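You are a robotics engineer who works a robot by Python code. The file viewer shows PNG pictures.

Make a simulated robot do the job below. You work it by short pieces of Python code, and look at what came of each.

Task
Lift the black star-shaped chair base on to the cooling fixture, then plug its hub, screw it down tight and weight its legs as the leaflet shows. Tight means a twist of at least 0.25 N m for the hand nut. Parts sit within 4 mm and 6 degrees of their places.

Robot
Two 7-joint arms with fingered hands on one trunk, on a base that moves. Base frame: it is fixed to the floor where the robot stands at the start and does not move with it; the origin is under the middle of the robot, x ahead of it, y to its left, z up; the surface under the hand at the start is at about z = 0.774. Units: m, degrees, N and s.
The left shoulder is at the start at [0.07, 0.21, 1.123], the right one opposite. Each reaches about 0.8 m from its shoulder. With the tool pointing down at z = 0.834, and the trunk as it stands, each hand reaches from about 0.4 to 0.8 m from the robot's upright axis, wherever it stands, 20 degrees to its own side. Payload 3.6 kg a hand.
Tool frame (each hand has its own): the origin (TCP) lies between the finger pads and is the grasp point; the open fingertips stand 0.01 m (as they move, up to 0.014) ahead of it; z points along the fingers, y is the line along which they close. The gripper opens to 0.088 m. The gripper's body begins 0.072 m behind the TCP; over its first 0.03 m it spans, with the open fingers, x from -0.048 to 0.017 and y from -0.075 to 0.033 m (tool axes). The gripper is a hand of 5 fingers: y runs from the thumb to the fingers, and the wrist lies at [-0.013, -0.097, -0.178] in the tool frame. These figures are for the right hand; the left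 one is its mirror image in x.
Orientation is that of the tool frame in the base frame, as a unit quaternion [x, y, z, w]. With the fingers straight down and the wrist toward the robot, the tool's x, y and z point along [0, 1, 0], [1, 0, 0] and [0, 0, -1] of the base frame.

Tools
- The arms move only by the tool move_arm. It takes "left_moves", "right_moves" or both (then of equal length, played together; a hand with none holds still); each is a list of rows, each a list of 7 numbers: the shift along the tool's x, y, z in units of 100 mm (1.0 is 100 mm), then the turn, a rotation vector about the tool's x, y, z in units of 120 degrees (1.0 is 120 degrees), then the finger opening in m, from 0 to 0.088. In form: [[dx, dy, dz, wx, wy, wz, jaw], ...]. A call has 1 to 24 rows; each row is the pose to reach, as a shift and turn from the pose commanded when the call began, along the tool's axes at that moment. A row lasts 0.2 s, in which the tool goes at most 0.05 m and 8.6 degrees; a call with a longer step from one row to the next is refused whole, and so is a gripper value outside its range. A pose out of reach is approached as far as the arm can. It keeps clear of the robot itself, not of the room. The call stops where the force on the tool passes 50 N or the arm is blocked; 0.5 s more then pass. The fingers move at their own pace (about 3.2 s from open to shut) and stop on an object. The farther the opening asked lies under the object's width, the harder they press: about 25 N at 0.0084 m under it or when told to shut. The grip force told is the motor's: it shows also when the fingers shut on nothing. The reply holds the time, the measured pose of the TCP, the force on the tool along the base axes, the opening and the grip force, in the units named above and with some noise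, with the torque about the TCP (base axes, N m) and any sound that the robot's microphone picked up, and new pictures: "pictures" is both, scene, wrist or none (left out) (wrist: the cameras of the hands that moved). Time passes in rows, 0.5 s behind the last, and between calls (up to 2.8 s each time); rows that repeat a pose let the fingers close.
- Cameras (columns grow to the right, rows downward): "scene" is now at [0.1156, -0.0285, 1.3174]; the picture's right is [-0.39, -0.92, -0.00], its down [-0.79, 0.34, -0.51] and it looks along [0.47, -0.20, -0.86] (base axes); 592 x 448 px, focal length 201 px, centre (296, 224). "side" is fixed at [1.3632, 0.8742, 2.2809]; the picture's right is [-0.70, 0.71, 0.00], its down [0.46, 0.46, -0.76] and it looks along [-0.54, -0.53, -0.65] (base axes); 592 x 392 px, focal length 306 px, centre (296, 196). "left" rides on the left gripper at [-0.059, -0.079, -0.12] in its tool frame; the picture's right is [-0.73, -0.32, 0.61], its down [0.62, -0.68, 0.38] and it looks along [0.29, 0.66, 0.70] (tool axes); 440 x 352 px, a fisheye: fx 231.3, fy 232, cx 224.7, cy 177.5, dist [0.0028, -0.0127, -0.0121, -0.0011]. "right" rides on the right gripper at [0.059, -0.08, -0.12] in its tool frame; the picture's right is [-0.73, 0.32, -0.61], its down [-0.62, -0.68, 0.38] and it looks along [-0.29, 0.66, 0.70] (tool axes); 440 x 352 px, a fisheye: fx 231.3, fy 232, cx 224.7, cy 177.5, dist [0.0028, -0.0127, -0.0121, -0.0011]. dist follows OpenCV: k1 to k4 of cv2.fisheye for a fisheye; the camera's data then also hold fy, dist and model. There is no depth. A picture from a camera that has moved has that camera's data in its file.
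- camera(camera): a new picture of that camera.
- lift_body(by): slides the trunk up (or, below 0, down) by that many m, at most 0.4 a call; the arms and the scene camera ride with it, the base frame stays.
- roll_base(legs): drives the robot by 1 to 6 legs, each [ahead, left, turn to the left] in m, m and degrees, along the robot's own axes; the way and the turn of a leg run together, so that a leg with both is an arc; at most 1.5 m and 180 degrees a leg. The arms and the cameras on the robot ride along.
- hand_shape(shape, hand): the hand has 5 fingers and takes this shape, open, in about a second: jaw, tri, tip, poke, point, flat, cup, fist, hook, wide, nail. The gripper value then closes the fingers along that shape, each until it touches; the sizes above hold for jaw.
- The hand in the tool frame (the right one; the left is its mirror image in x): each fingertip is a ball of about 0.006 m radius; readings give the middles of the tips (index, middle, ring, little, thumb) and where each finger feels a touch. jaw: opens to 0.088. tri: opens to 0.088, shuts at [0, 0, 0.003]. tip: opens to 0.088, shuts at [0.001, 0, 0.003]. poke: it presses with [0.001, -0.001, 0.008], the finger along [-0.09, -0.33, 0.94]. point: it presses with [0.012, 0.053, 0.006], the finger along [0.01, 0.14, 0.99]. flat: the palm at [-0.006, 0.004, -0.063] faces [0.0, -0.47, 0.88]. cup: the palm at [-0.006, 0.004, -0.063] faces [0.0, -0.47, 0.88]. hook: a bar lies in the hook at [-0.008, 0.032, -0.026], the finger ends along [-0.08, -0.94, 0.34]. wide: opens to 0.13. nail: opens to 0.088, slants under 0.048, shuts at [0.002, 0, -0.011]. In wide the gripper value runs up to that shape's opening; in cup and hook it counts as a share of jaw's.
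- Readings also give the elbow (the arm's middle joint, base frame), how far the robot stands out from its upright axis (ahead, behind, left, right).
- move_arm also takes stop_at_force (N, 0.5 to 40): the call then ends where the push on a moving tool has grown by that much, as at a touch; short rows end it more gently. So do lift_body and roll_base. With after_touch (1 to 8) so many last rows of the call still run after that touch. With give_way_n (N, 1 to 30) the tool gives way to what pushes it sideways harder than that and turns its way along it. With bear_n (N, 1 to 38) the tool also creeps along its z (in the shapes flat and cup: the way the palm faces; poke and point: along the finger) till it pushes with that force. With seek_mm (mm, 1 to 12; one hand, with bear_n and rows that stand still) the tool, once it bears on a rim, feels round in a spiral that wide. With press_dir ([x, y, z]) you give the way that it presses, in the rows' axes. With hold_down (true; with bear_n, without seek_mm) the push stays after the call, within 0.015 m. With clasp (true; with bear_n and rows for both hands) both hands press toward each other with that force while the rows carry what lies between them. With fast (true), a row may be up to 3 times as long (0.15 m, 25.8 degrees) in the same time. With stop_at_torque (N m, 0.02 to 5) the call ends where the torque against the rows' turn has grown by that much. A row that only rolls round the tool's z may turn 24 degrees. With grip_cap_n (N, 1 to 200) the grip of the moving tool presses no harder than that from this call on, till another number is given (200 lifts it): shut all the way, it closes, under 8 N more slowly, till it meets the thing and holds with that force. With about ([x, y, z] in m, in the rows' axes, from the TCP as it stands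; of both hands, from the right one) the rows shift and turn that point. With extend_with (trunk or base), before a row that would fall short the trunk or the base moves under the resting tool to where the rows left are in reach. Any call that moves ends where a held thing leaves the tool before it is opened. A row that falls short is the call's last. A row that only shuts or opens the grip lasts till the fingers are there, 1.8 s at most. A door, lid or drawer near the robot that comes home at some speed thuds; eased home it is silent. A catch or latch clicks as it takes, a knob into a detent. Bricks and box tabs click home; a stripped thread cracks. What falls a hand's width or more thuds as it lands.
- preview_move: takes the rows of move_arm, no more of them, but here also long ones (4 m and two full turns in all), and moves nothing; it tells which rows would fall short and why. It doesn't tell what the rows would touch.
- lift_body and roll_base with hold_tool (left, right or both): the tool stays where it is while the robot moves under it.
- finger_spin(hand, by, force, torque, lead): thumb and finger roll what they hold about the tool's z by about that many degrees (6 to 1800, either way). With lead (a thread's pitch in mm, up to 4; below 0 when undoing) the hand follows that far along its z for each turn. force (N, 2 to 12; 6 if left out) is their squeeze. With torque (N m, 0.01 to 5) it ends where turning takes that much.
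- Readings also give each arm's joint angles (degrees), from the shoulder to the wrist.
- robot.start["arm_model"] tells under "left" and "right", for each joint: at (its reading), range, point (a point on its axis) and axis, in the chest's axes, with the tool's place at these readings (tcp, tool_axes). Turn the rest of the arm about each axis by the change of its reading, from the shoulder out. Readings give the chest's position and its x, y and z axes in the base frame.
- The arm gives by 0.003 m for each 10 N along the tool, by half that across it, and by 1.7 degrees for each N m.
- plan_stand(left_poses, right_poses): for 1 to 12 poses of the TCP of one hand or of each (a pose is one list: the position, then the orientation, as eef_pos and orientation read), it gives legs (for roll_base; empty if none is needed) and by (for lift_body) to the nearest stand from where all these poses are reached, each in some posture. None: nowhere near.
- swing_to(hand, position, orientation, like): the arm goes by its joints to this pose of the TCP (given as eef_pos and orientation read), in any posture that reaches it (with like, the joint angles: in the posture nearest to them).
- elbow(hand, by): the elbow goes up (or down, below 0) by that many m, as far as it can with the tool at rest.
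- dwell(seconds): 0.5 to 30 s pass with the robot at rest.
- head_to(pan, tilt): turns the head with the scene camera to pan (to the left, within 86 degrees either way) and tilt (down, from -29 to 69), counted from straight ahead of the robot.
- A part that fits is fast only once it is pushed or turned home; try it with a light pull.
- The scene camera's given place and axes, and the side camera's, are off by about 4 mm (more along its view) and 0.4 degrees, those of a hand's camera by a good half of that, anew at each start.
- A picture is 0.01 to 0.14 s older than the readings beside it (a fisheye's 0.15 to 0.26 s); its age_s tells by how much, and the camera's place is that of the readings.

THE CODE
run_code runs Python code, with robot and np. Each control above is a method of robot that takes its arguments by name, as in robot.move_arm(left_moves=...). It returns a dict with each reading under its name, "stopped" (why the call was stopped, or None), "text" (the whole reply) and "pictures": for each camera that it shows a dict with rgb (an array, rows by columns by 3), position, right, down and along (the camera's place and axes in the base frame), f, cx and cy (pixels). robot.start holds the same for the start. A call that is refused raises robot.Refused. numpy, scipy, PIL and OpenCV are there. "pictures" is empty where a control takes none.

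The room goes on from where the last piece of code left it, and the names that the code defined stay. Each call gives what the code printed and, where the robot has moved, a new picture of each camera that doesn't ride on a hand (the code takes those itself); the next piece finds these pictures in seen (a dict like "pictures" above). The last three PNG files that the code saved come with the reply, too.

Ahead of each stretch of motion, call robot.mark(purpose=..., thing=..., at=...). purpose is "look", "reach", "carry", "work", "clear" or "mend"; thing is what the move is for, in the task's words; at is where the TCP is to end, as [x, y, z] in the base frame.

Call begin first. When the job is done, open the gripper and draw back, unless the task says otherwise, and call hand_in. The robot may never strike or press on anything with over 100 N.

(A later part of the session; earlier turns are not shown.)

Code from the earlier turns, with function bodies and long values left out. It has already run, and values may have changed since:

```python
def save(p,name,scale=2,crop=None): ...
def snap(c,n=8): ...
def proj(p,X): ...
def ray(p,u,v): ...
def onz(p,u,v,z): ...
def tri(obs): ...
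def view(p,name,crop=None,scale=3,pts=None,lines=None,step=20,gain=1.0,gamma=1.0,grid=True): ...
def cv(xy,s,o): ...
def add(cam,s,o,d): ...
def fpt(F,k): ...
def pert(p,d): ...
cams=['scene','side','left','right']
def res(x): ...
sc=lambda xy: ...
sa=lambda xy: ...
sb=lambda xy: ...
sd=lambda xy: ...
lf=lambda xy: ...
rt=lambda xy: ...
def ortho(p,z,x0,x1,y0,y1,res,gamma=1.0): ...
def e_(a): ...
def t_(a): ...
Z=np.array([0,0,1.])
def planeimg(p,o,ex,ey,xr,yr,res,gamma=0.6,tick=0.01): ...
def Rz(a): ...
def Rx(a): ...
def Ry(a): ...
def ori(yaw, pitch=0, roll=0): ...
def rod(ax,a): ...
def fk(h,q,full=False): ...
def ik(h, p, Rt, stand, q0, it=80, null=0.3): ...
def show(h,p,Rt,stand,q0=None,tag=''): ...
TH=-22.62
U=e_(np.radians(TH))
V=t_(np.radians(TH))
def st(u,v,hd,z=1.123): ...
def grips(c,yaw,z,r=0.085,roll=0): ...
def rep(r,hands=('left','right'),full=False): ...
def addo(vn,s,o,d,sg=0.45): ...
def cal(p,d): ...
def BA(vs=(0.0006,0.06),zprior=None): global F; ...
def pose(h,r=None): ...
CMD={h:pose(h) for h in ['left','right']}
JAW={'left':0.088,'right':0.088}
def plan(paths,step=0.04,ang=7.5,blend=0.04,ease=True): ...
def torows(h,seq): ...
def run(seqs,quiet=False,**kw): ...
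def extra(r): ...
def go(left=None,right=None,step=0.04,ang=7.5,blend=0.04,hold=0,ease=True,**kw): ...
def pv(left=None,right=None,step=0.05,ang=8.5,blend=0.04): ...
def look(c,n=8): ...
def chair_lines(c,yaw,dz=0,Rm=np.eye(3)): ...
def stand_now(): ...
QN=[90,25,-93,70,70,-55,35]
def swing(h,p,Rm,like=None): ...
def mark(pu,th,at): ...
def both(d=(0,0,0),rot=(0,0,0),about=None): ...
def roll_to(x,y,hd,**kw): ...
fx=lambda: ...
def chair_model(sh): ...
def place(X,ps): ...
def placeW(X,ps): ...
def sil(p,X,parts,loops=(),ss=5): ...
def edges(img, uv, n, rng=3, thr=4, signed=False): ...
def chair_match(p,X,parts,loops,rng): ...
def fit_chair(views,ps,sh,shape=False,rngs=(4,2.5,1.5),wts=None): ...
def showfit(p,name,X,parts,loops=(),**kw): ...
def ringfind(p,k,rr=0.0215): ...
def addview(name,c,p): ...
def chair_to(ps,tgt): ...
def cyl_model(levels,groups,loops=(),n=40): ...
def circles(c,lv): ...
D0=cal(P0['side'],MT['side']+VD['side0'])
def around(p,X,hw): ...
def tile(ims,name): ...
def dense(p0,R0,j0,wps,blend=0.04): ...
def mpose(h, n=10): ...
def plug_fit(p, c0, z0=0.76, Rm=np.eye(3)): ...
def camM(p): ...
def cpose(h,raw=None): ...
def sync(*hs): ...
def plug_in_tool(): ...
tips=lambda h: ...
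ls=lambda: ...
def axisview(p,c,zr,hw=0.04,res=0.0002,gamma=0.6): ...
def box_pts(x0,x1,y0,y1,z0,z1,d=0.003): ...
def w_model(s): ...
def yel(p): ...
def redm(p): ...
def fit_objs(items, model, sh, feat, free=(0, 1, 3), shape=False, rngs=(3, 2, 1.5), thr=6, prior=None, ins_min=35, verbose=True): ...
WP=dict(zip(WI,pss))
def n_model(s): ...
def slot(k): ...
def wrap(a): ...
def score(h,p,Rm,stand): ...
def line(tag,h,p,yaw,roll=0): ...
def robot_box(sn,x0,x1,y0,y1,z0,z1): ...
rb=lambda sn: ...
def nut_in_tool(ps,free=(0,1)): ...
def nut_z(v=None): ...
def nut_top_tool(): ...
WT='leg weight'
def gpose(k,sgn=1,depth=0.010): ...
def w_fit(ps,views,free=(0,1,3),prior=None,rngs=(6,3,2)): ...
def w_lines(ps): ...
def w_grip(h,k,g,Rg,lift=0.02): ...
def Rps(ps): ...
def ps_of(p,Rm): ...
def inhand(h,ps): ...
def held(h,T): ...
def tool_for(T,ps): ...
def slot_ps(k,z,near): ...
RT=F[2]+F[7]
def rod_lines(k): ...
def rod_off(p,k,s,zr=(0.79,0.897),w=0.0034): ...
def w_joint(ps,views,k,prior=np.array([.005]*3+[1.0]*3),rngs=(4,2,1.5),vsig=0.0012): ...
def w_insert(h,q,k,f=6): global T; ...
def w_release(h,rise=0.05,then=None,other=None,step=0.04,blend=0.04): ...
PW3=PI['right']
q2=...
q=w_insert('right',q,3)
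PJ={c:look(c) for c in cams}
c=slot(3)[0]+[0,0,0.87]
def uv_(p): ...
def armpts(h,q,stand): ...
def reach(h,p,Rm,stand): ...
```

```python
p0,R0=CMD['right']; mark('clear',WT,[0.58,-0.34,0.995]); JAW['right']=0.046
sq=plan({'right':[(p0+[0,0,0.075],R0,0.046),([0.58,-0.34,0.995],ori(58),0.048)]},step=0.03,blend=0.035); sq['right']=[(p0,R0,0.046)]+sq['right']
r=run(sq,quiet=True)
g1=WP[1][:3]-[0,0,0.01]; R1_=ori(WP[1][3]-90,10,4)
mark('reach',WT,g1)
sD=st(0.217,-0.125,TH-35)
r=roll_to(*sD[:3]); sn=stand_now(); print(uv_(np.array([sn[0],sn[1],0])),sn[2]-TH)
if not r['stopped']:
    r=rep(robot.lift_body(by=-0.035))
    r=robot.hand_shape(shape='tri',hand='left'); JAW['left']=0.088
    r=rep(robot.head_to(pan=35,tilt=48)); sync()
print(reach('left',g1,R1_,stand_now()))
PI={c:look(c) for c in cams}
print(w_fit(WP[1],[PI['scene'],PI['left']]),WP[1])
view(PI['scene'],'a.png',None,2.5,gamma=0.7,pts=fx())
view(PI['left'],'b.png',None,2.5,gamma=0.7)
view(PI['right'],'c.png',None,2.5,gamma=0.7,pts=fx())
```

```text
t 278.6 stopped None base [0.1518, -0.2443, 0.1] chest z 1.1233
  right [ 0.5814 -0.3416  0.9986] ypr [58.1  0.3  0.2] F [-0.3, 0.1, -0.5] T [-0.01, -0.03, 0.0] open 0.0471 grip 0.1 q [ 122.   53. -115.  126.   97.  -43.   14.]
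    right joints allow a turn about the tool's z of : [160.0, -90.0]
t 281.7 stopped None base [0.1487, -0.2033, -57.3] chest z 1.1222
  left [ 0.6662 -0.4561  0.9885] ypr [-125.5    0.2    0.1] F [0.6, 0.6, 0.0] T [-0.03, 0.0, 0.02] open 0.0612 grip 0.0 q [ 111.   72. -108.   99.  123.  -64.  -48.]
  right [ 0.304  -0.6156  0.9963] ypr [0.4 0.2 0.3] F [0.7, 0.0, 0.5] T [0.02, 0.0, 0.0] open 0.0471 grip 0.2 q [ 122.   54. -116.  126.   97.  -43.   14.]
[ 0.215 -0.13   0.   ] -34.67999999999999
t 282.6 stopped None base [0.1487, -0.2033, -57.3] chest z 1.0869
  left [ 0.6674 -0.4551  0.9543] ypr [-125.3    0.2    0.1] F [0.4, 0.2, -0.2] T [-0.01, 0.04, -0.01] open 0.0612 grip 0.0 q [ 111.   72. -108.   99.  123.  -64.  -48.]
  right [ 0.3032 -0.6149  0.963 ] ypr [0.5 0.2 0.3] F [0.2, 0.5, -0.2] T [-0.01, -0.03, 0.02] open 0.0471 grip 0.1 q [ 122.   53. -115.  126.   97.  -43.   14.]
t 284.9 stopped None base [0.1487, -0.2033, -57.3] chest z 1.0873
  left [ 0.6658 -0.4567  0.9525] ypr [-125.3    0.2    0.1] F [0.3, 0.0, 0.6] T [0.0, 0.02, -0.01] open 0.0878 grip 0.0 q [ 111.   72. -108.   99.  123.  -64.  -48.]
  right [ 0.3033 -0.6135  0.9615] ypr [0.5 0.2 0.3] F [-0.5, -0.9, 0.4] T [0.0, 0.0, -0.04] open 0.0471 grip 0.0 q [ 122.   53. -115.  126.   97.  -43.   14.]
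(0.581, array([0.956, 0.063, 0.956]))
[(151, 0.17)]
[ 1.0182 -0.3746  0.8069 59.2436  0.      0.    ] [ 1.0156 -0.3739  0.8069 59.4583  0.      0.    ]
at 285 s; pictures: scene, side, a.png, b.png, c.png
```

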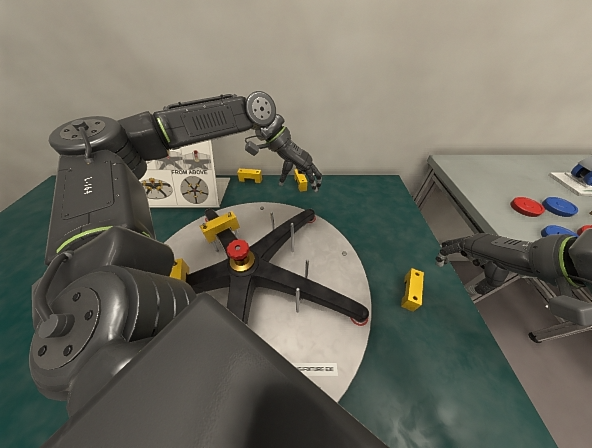

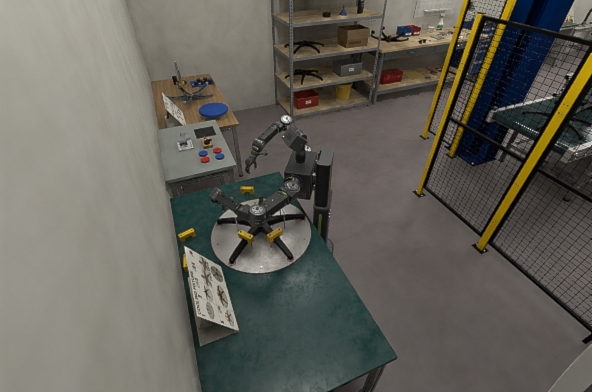

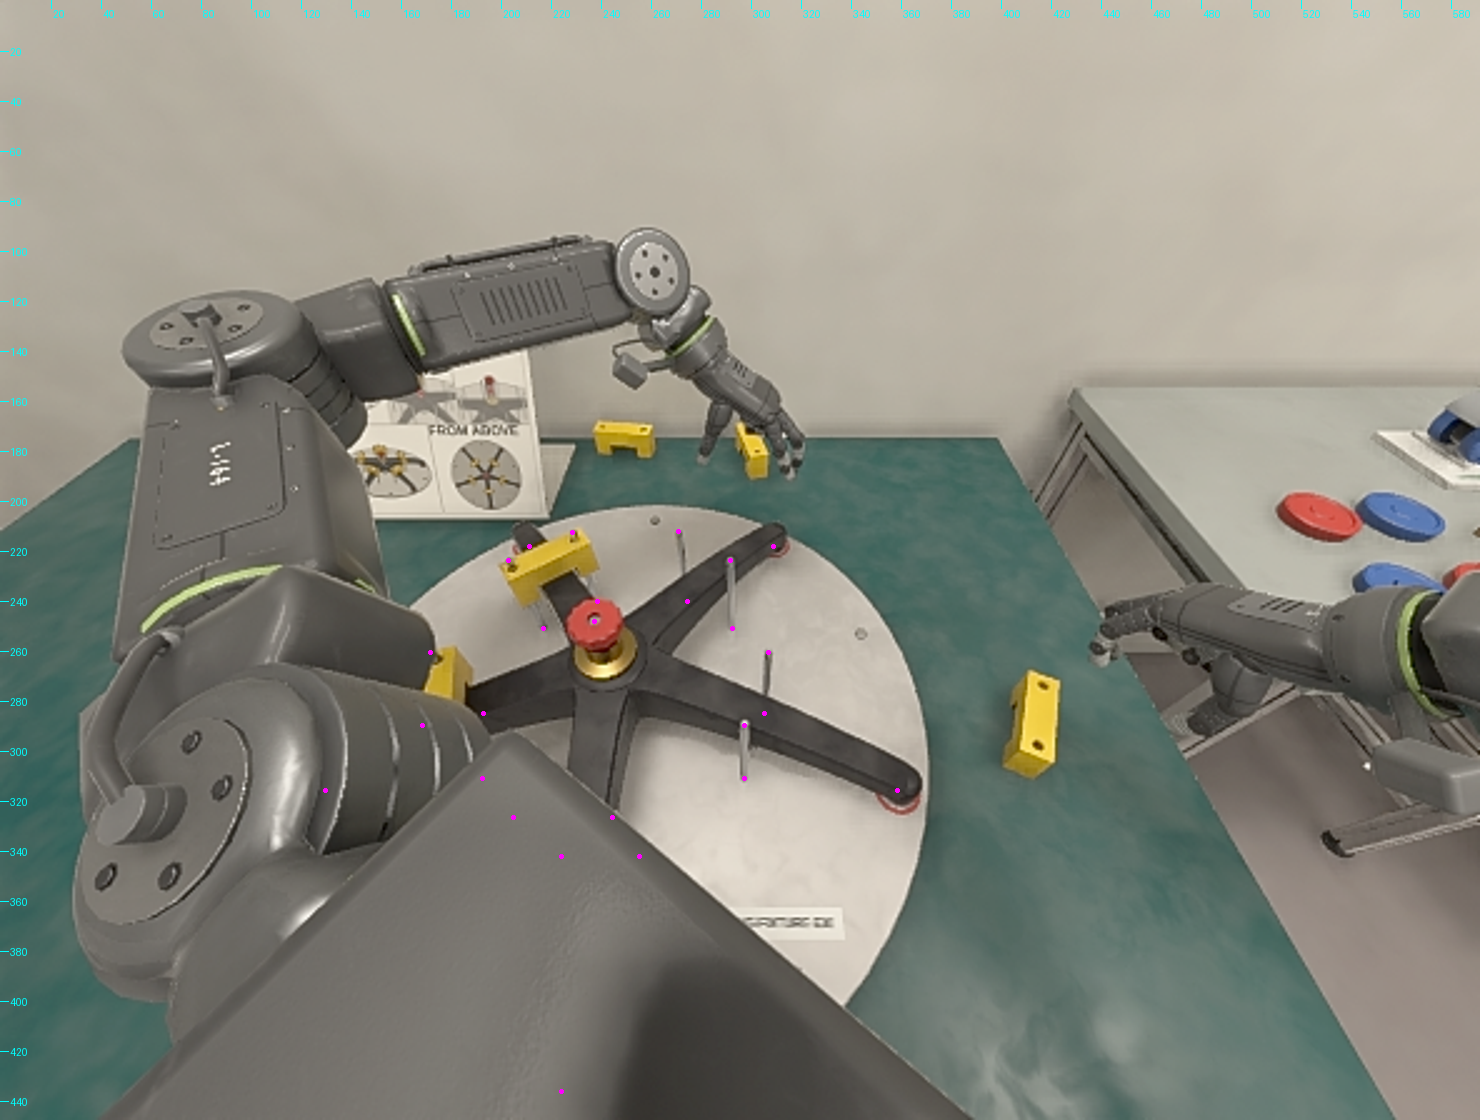

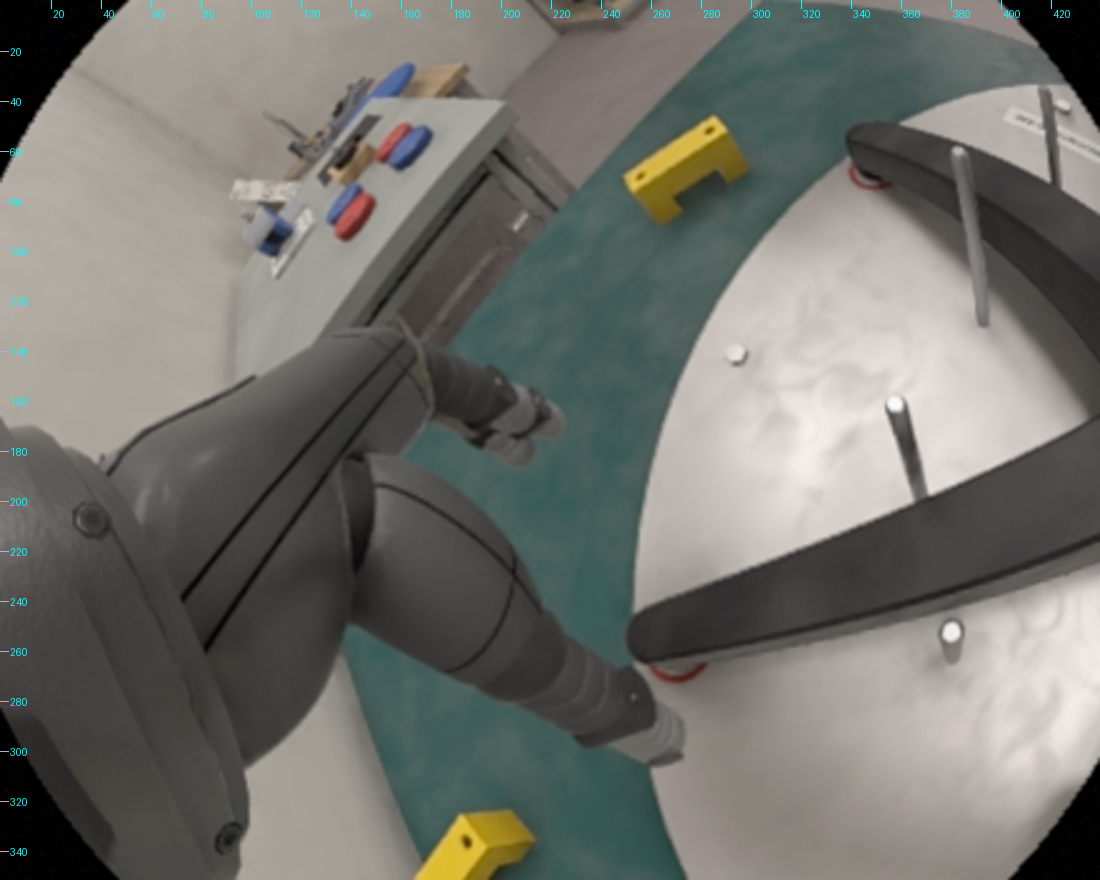

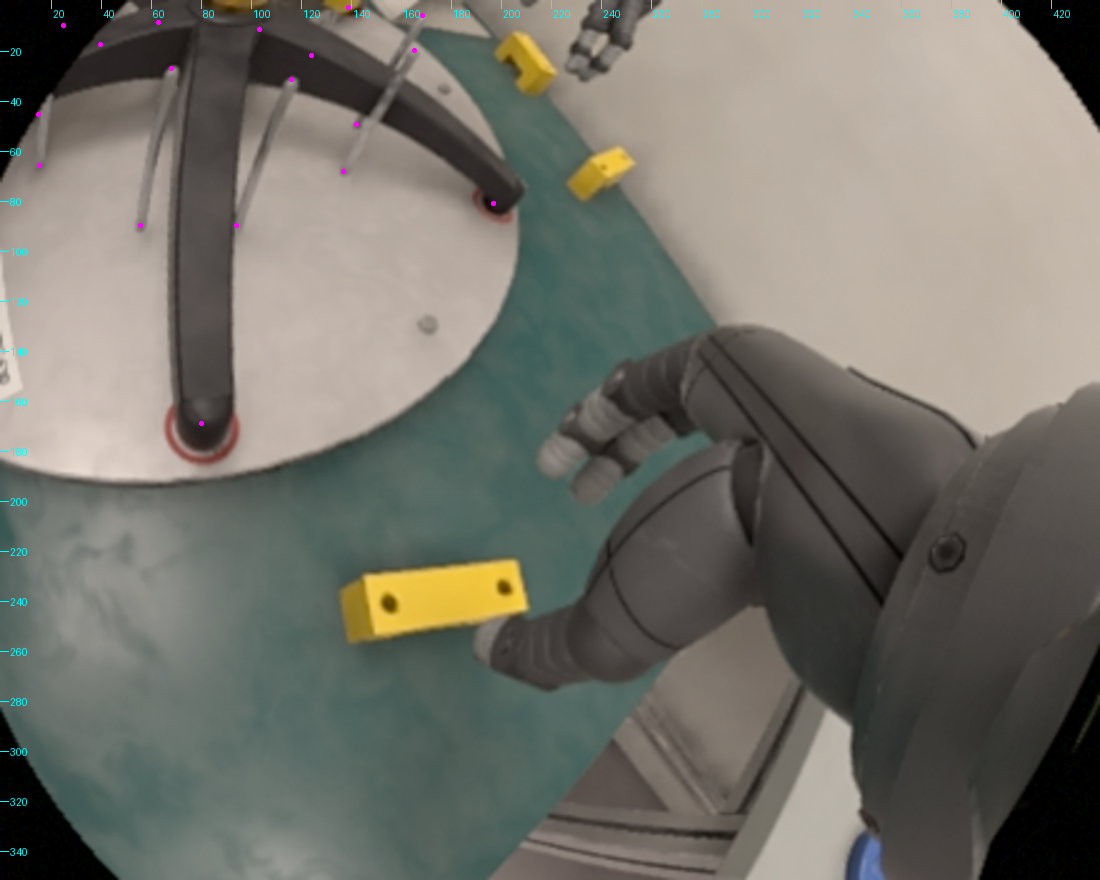

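```python
WP[1]=np.array([1.017,-0.3743,0.8069,59.3,0,0])
def tp(u,v,z): return u*U+v*V+z*Z
g1=WP[1][:3]-[0,0,0.01]; R1_=ori(WP[1][3]-90,10,4)
path=[(tp(0.94,-0.05,0.925),ori(-55,8,3),0.044),(g1-0.012*U+[0,0,0.062],R1_,0.043),(g1-0.004*U+[0,0,0.032],R1_,0.043)]
LE=np.linspace(tp(0.905,0.139,0.76),tp(1.057,0.139,1.024),30)
for p,Rm,_ in plan({'left':path+[(g1,R1_)]})['left'][6:]:
    w=p+Rm@[0.013,-0.097,-0.178]; print(uv_(p),uv_(w),np.linalg.norm(LE-w,axis=1).min().round(3))
r=pv(left=path+[(g1,R1_)])
if 'short' not in r['text']:
    mark('reach',WT,g1)
    r=go(left=path,step=0.03,blend=0.05,quiet=True); print(r['left_elbow'])
PI={c:look(c) for c in cams}
q=w_fit(WP[1],[PI['left']]); print(q,WP[1],cpose('left')[0])
view(PI['left'],'a.png',None,2.5,gamma=0.7,lines=w_lines(q))
view(PI['scene'],'b.png',(170,100,330,240),7,gamma=0.7)
view(PI['side'],'c.png',(160,190,280,300),8,gamma=0.7)
```

```text
[ 0.892 -0.087  0.934] [0.83  0.007 1.103] 0.27
[ 0.908 -0.075  0.931] [0.832 0.013 1.098] 0.264
[ 0.923 -0.063  0.928] [0.835 0.016 1.093] 0.258
[ 0.939 -0.051  0.923] [0.839 0.017 1.086] 0.251
[ 0.968 -0.029  0.911] [0.861 0.029 1.073] 0.223
[ 0.998 -0.008  0.896] [0.884 0.04  1.057] 0.194
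[1.028 0.014 0.881] [0.908 0.05  1.041] 0.164
[1.057 0.036 0.866] [0.934 0.06  1.025] 0.134
[1.077 0.046 0.836] [0.952 0.064 0.995] 0.108
[1.081 0.046 0.809] [0.956 0.064 0.968] 0.096
[1.083 0.046 0.797] [0.958 0.064 0.956] 0.091
14 rows: every row is in reach
left fingertips at the last pose, as now bent (base frame): [[1.054, -0.407, 0.804], [1.063, -0.396, 0.803], [1.013, -0.354, 0.843], [1.016, -0.344, 0.85], [0.973, -0.351, 0.788]]
t 289.6 stopped None base [0.1487, -0.2033, -57.3] chest z 1.0873
  left [ 1.0133 -0.3751  0.8283] ypr [-30.6  10.2   4.1] F [0.2, 0.5, 0.2] T [0.0, 0.0, -0.01] open 0.0434 grip 0.1 q [  92.   63. -118.   51.   81.  -26.   29.]
    left joints allow a turn about the tool's z of : [0.0, -60.0]
[0.6779, -0.1431, 1.0795]
[(84, 0.36)]
[ 1.0179 -0.3773  0.8069 59.5168  0.      0.    ] [ 1.017  -0.3743  0.8069 59.3     0.      0.    ] [ 1.0118 -0.3735  0.829 ]
at 290 s; pictures: scene, side, a.png, b.png, c.png
```

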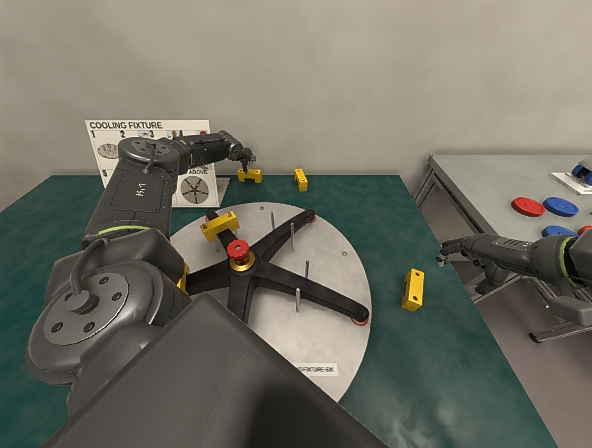

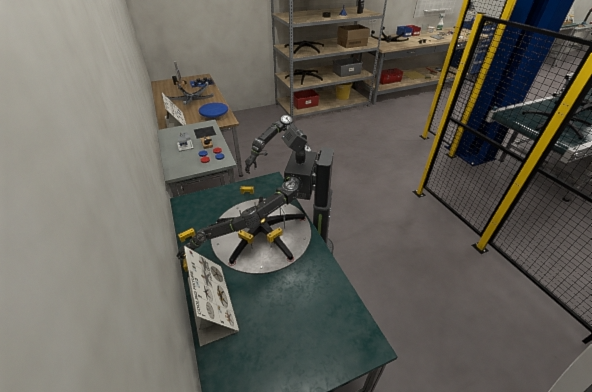

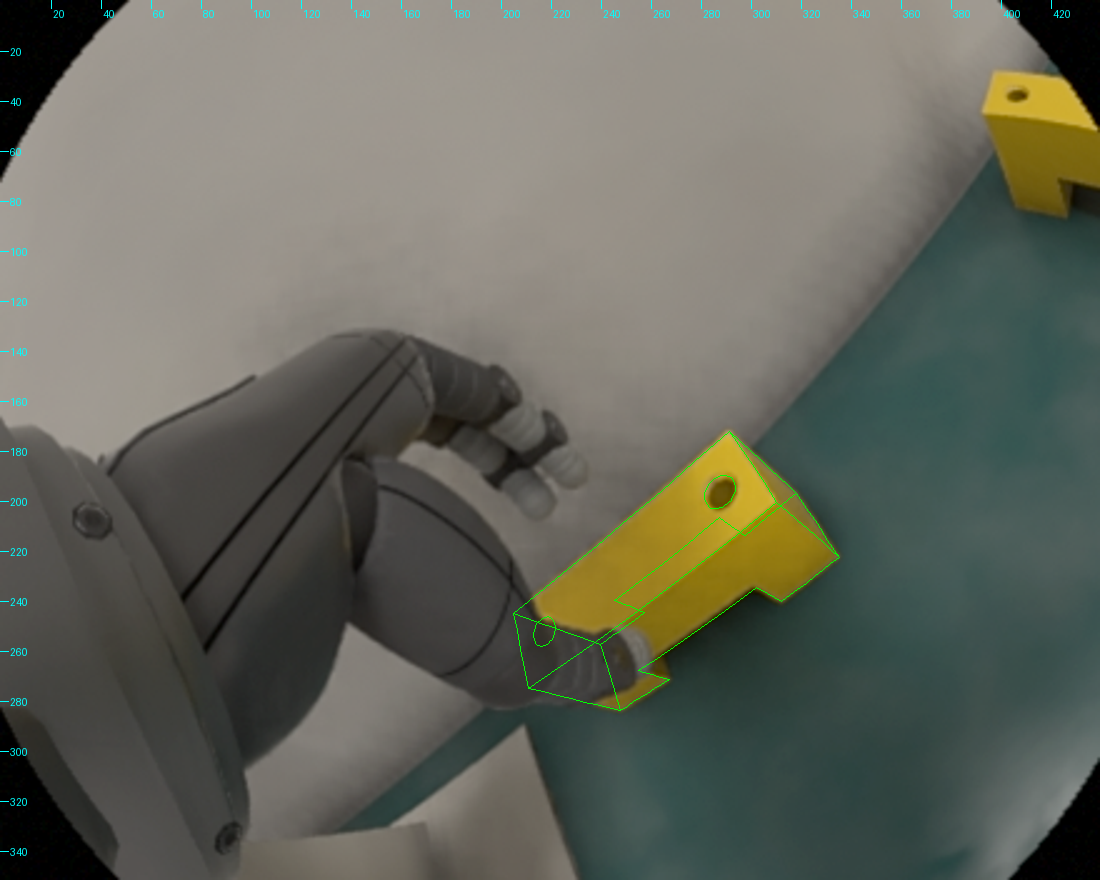

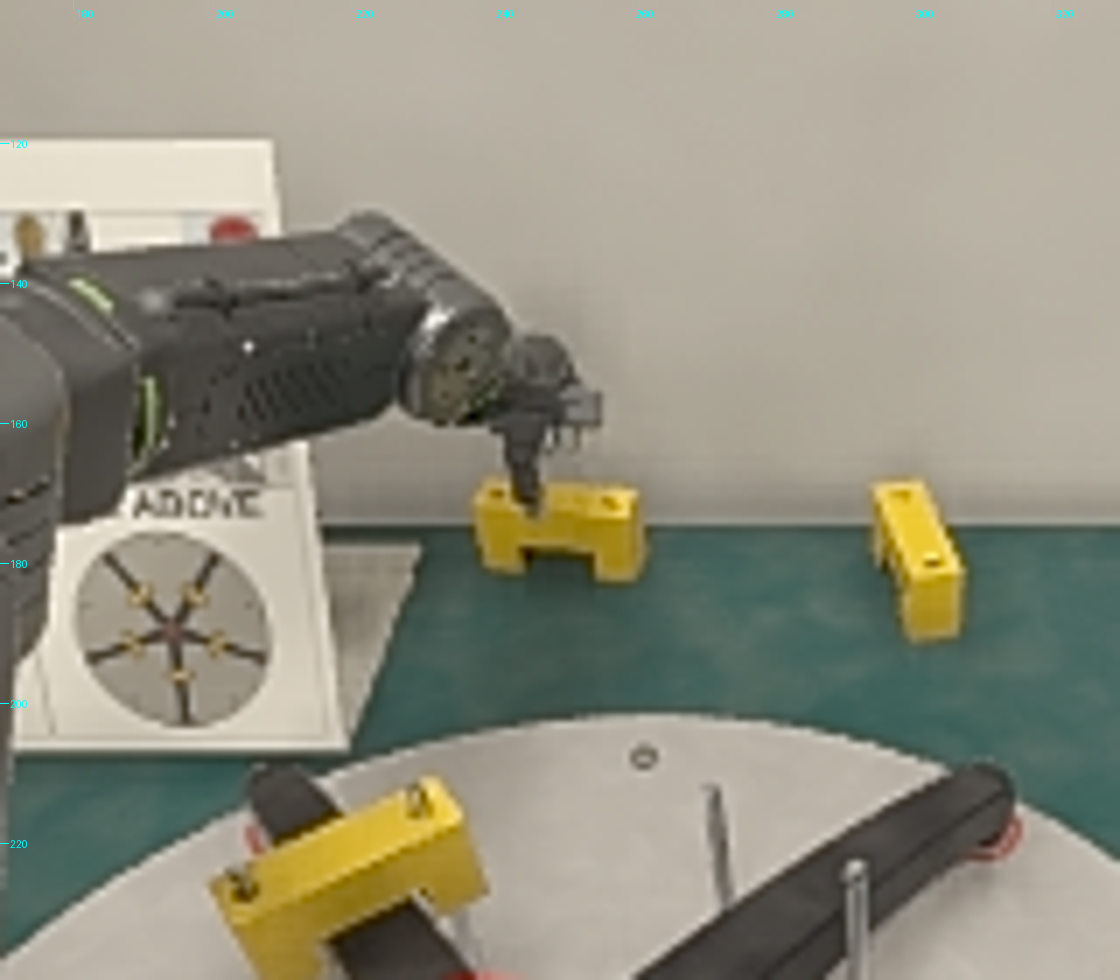

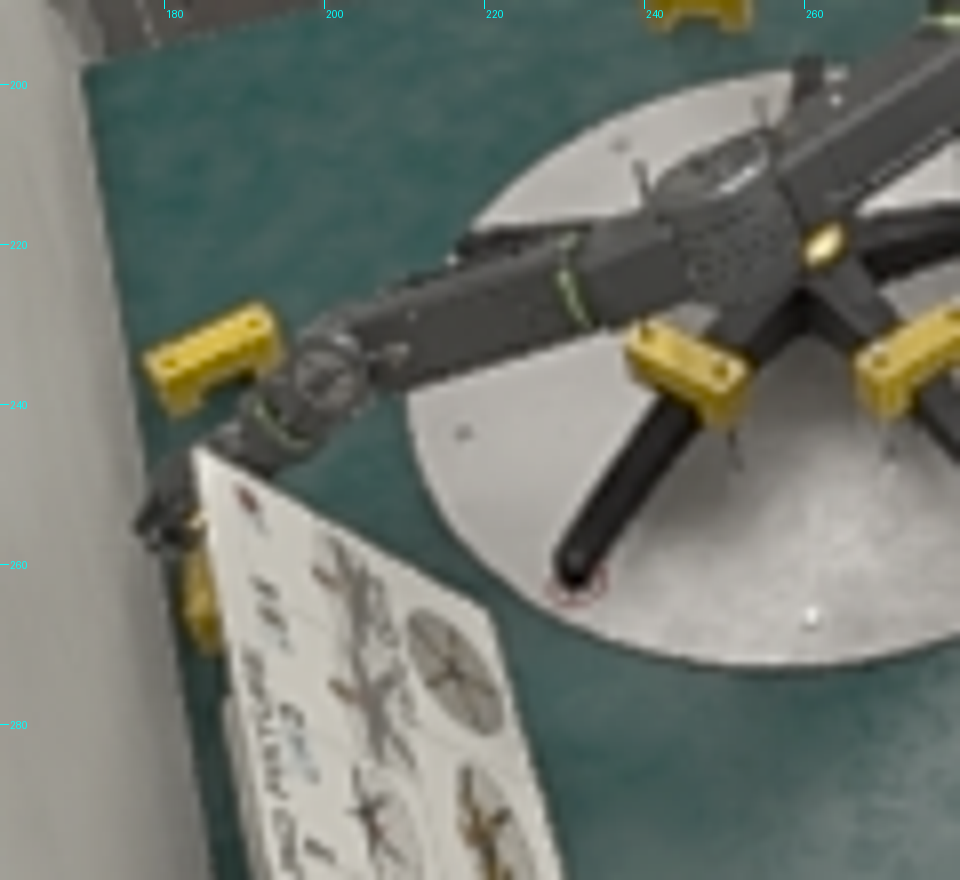

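```python
qz=w_fit(q,[PI['left']],free=(0,1,2,3)); print(qz)
WP[1]=(q+qz)/2
def w_grip(h,k,g,Rg,lift=0.02,back=(0,0,0),**kw):
    sync(h); mark('reach',WT,g); up=CMD[h][0][2]-g[2]
    r=go(**{h:[(g+[0,0,0.7*up],Rg,0.044),(g,Rg,0.044)]},step=0.007,blend=0.005,quiet=True,**kw)
    p,Rm=cpose(h); q=w_fit(WP[k],[look(h)]); e=Rz(-q[3])@(q[:3]-[0,0,0.01]-p); print('weight from tool (along, across, up)',e,q)
    if r['stopped'] or abs(e[0])>0.004 or abs(e[1])>0.003 or abs(e[2])>0.004: return False
    r=run({h:[(*CMD[h],0.0)]},grip_cap_n=22,quiet=True); t=r.get(h+'_touch')
    if not(t and t[0] and t[1] and t[4]): return False
    mark('carry',WT,g+[0,0,lift])
    r=go(**{h:[(g+[0,0,lift]+np.array(back),Rg)]},step=0.006,quiet=True); return True
g1=WP[1][:3]-[0,0,0.0105]; R1_=ori(WP[1][3]-90,9,4)
ok=w_grip('left',1,g1,R1_,stop_at_force=6); print(ok)
PI={c:look(c) for c in cams}
q=w_fit(WP[1]+[0,0,0.018*ok,0,0,0],[PI['left'],PI['scene']],free=range(6),prior=np.array([.004]*3+[3]*3),rngs=(8,5,3,2)); T=inhand('left',q); print(q,T[0])
view(PI['left'],'a.png',around(PI['left'],q[:3]-[0,0,0.015],85),6,gamma=0.7,lines=w_lines(q))
```

```text
[(84, 0.25)]
[ 1.0175 -0.3772  0.8081 59.2462  0.      0.    ]
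t 291.6 stopped None base [0.1487, -0.2033, -57.3] chest z 1.0873
  left [ 1.018  -0.3787  0.7981] ypr [-30.6   9.    3.9] F [-0.3, 0.5, -0.1] T [0.01, 0.01, 0.0] open 0.0438 grip 0.1 q [  84.   58. -113.   41.   91.  -24.   20.]
    left joints allow a turn about the tool's z of : [0.0, 0.0]
[(71, 0.21)]
weight from tool (along, across, up) [0.002  0.0004 0.0001] [ 1.0173 -0.3768  0.8075 59.0053  0.      0.    ]
t 294.2 stopped None base [0.1487, -0.2033, -57.3] chest z 1.088
  left [ 1.0177 -0.3789  0.7979] ypr [-30.7   8.8   3.9] F [-0.1, -2.2, 0.4] T [0.01, 0.06, -0.03] open 0.0214 grip 21.9 q [  84.   58. -113.   41.   91.  -24.   20.]
    left_mean force : [0.17, -0.7, -0.03]
    left_touch : [[-0.0065, 0.0143, 0.0034], [0.0088, 0.0137, 0.0032], None, None, [-0.0004, -0.0154, 0.0033]]
    right_mean force : [-0.1, 0.07, -0.09]
    left joints allow a turn about the tool's z of : [0.0, 0.0]
t 296.5 stopped None base [0.1487, -0.2033, -57.3] chest z 1.0876
  left [ 1.0183 -0.3787  0.8181] ypr [-30.7   8.9   3.8] F [0.2, -0.4, -7.5] T [-0.02, -0.03, -0.01] open 0.0206 grip 22.4 q [  87.   60. -114.   44.   88.  -27.   22.]
    left_touch : [[-0.0066, 0.0134, 0.0028], [0.0064, 0.0135, 0.0039], None, None, [0.0001, -0.0168, 0.0038]]
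    left joints allow a turn about the tool's z of : [0.0, 0.0]
True
[(99, 0.14), (142, 0.17)]
[ 1.0173 -0.3744  0.8278 57.4997 -2.7041 -1.0379] [ 0.003   0.0001 -0.0086]
at 297 s; pictures: scene, side, a.png
```

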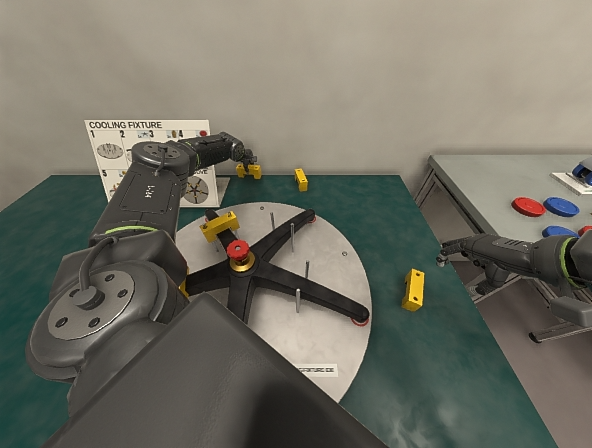

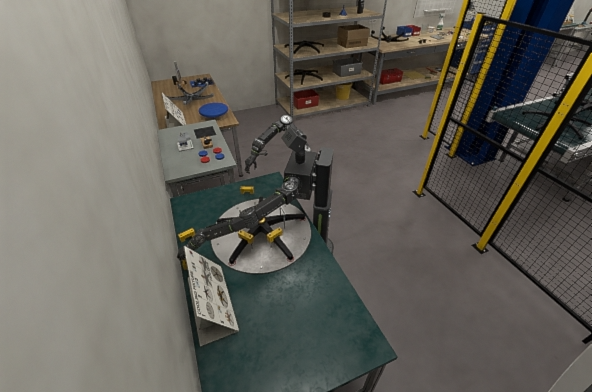

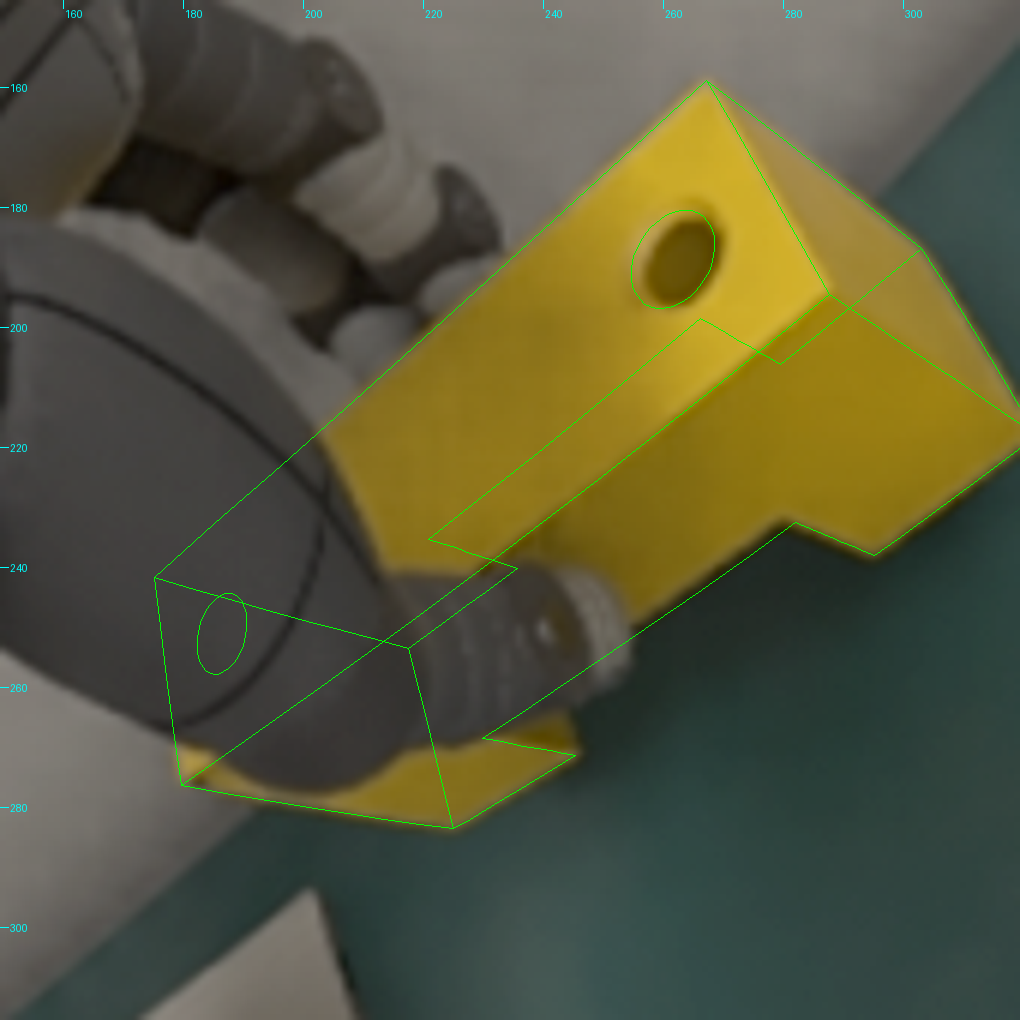

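```python
hv=tool_for(T,slot_ps(2,RT+0.0455+0.012,q[3]))
mark('carry',WT,hv[0]-[0,0,0.072])
r=rep(robot.lift_body(by=0.18)); sync()
p0=CMD['left'][0]
path=[(hv[0]+[0.12,0,0.04],hv[1]),(hv[0]+[0,0,0.03],hv[1]),hv]
r=pv(left=path+[(hv[0]-[0,0,0.08],hv[1])])
if 'short' not in r['text']:
    r=go(left=path,step=0.032,blend=0.05,quiet=True); print(r['left_elbow'])
    PJ={c:look(c) for c in cams}
    q=w_joint(held('left',T),[PJ['left'],PJ['scene'],PJ['right']],2)
    q2=w_joint(held('left',T),[PJ['left']],2)
    c=slot(2)[0]+[0,0,0.915]
    tile([view(PJ[cm],None,around(PJ[cm],c,hw),260/hw,gamma=0.7,lines=w_lines(q)+rod_lines(2)) for cm,hw in (('left',90),('right',50),('scene',32))],'a.png')
```

```text
t 299.3 stopped None base [0.1487, -0.2033, -57.3] chest z 1.2679
  left [ 1.0189 -0.3784  0.9976] ypr [-30.7   8.9   3.8] F [0.1, -0.1, -6.7] T [-0.04, 0.01, 0.02] open 0.02 grip 22.0 q [  89.   60. -118.   45.   90.  -26.   22.]
  right [ 0.3038 -0.6152  1.141 ] ypr [0.5 0.  0.3] F [0.9, -0.4, 0.1] T [-0.01, -0.02, -0.03] open 0.0471 grip 0.1 q [ 122.   54. -116.  127.   97.  -43.   14.]
11 rows: every row is in reach
left fingertips at the last pose, as now bent (base frame): [[0.619, -0.404, 0.869], [0.63, -0.397, 0.871], [0.623, -0.369, 0.927], [0.631, -0.363, 0.933], [0.605, -0.37, 0.867]]
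t 303.5 stopped None base [0.1487, -0.2033, -57.3] chest z 1.2669
  left [ 0.6161 -0.3864  0.9514] ypr [-57.    6.6   5.7] F [-0.4, 0.0, -7.6] T [0.0, 0.02, -0.02] open 0.0207 grip 21.4 q [  87.   80. -123.  137.   12.  -60.   86.]
    left_touch : [[-0.0071, 0.014, 0.0031], [0.0074, 0.0133, 0.0033], None, None, [-0.0011, -0.0175, 0.0042]]
    left joints allow a turn about the tool's z of : [40.0, -20.0]
[0.6598, -0.0526, 1.2492]
rod offsets mm [[(np.float64(-0.1), 12.4), (np.float64(0.3), 25.4)], [(np.float64(2.5), 14.4), (np.float64(-3.8), 12.7)], [(np.float64(-0.1), 25.7), (np.float64(5.1), 2.9)]]
[(92, 0.19, array([-0.6,  0.1, -0.2])), (73, 0.25, array([-2.5,  1. ,  1.7])), (111, 0.24, array([-0.9, -0.3, -1.6]))]
pose [ 0.617  -0.3839  0.9612 34.5684 -0.7987  0.7727] foot centre off mm [-0.1 -1.1] top off [ 0.5 -0.5] yaw off 3.28
rod offsets mm [[(np.float64(-0.1), 12.4), (np.float64(0.3), 25.4)]]
[(69, 0.18, array([ 0.4, -0.3, -0. ]))]
pose [ 0.6143 -0.3822  0.9607 31.9642 -0.3156 -0.1709] foot centre off mm [-2.1  0.9] top off [-2.3  1.1] yaw off 0.67
at 304 s; pictures: scene, side, a.png
```

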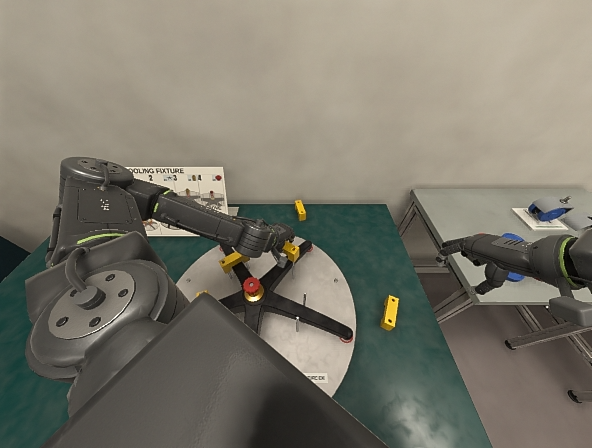

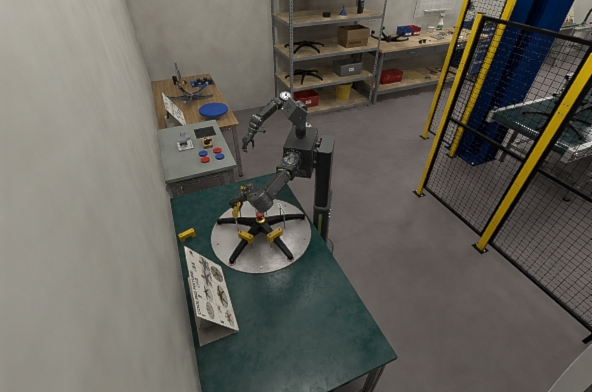

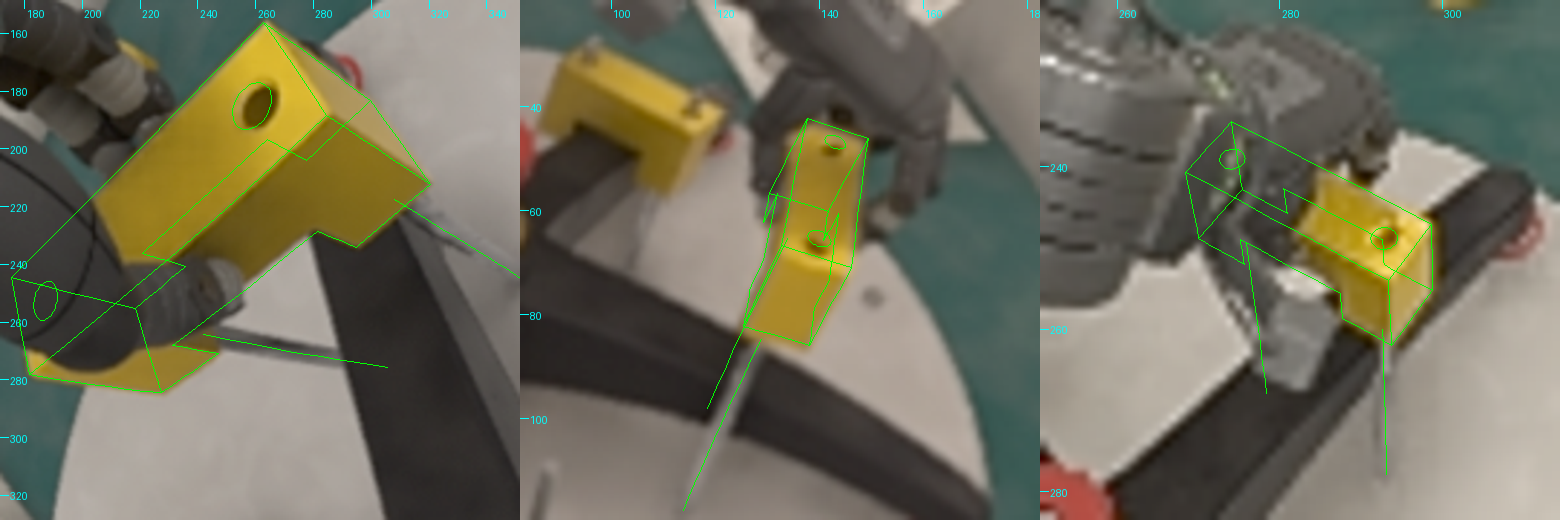

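```python
wide=np.array([.006]*3+[4]*3)
qa=w_joint(q,[PJ['left']],2,prior=wide,rngs=(6,3,2))
qb=w_joint(q,[PJ['left'],PJ['right']],2,prior=wide,rngs=(5,3,2))
_ro=rod_off
def rod_off(p,k,s,**kw):
    ex,o,sc=_ro(p,k,s,**kw)
    return (ex,o,sc) if p.get('model')=='fisheye' or (sc>20) else (ex,o,0)
qc=w_joint(qb,[PJ['left'],PJ['right'],PJ['scene']],2,prior=wide,rngs=(3,2,1.5))
print(inhand('left',qb)[0],T[0])
view(PJ['left'],'a.png',around(PJ['left'],c,95),6,gamma=0.7,lines=w_lines(qb)+rod_lines(2))
view(PJ['right'],'b.png',around(PJ['right'],c,45),10,gamma=0.7,lines=w_lines(qb)+rod_lines(2))
```

```text
rod offsets mm [[(np.float64(-0.1), 12.4), (np.float64(0.3), 25.4)]]
[(93, 0.17, array([ 0.4, -0.3, -0. ]))]
pose [ 0.6159 -0.3834  0.9611 34.6498 -0.8384  0.6388] foot centre off mm [-1.2 -0.7] top off [-0.7 -0. ] yaw off 3.36
rod offsets mm [[(np.float64(-0.1), 12.4), (np.float64(0.3), 25.4)], [(np.float64(-0.1), 25.7), (np.float64(5.1), 2.9)]]
[(96, 0.18, array([-0. , -0.1,  0.8])), (120, 0.3, array([-0.3, -0.2, -0.8]))]
pose [ 0.6166 -0.3839  0.9599 34.9151 -0.6491  0.7378] foot centre off mm [-0.6 -1.1] top off [ 0.  -0.5] yaw off 3.62
rod offsets mm [[(np.float64(-0.1), 12.4), (np.float64(0.3), 25.4)], [(np.float64(-0.1), 25.7), (np.float64(5.1), 2.9)], [(np.float64(2.5), 0.0), (np.float64(-3.8), 0.0)]]
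[(94, 0.18, array([-0.1, -0. ,  0.6])), (111, 0.2, array([-0.4, -0.2, -0.9])), (75, 0.11, array([ 0.6, -0.1,  0.3]))]
pose [ 0.6167 -0.3838  0.9601 34.8796 -0.7685  0.7699] foot centre off mm [-0.5 -1.1] top off [ 0.2 -0.5] yaw off 3.59
[ 0.0029  0.001  -0.007 ] [ 0.003   0.0001 -0.0086]
at 304 s; pictures: a.png, b.png
```

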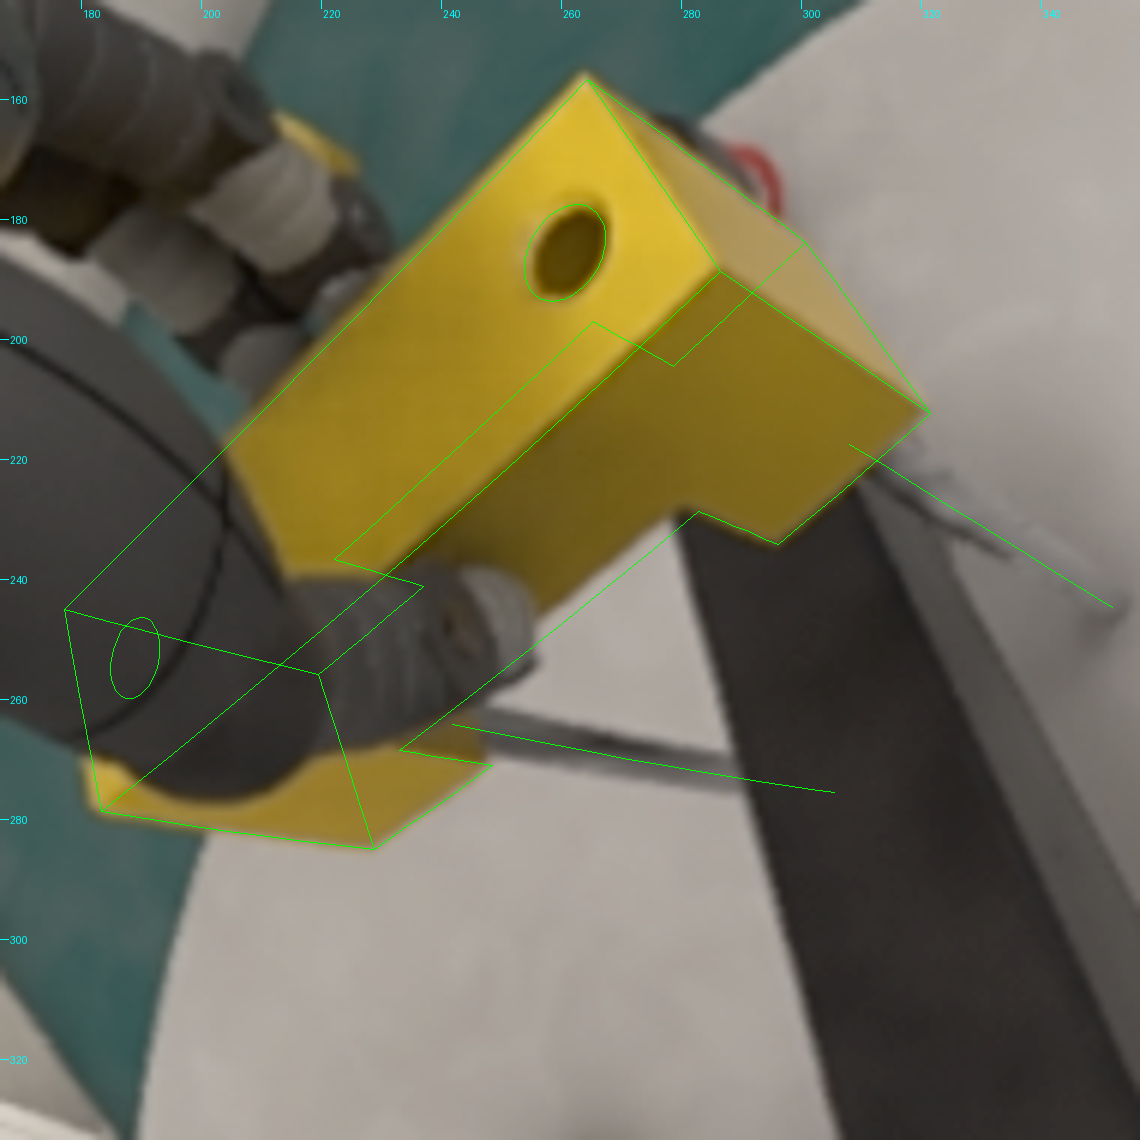

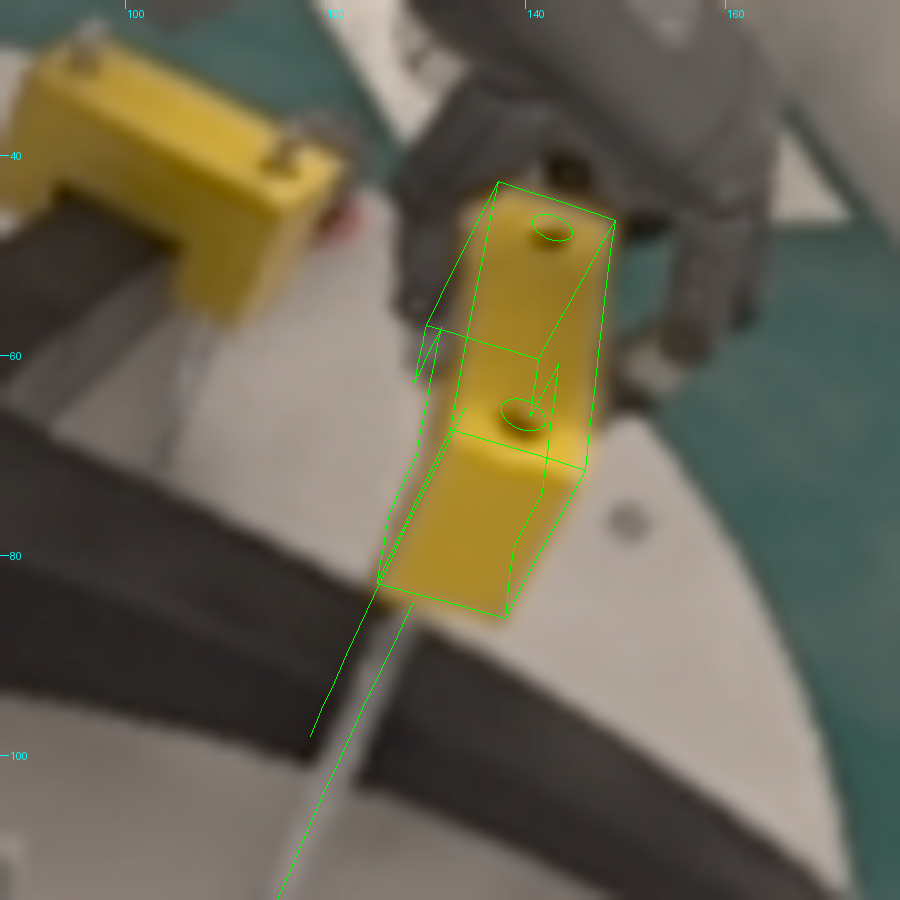

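```python
q=w_insert('left',(qa+qb+qc)/3,2)
PJ={c:look(c) for c in cams}
c=slot(2)[0]+[0,0,0.87]
tile([view(PJ[cm],None,around(PJ[cm],c,hw),260/hw,gamma=0.7) for cm,hw in (('left',90),('right',50),('scene',32))],'a.png')
```

```text
t 307.7 stopped stopped in row 18 (left hand): the force on the tool changed by as much as was asked; the commanded pose now lies on the row's line, as far along as the tool got base [0.1487, -0.2033, -57.3] chest z 1.2668
  left [ 0.6159 -0.3861  0.8796] ypr [-60.8   6.2   6.7] F [-1.6, 0.1, -4.4] T [-0.03, 0.0, 0.05] open 0.0203 grip 21.8 q [  75.   73. -124.  127.   -2.  -55.   94.]
    left_touch : [[-0.0068, 0.0143, 0.003], [0.0075, 0.0128, 0.0035], None, None, [-0.0014, -0.0177, 0.0026]]
    left joints allow a turn about the tool's z of : [40.0, -30.0]
    stopped in row 18 (left hand) : the force on the tool changed by as much as was asked; the commanded pose now lies on the row's line, as far along as the tool got
weight now [ 0.6168 -0.3838  0.8875 31.2671  0.056   0.0049]
at 308 s; pictures: scene, side, a.png
```

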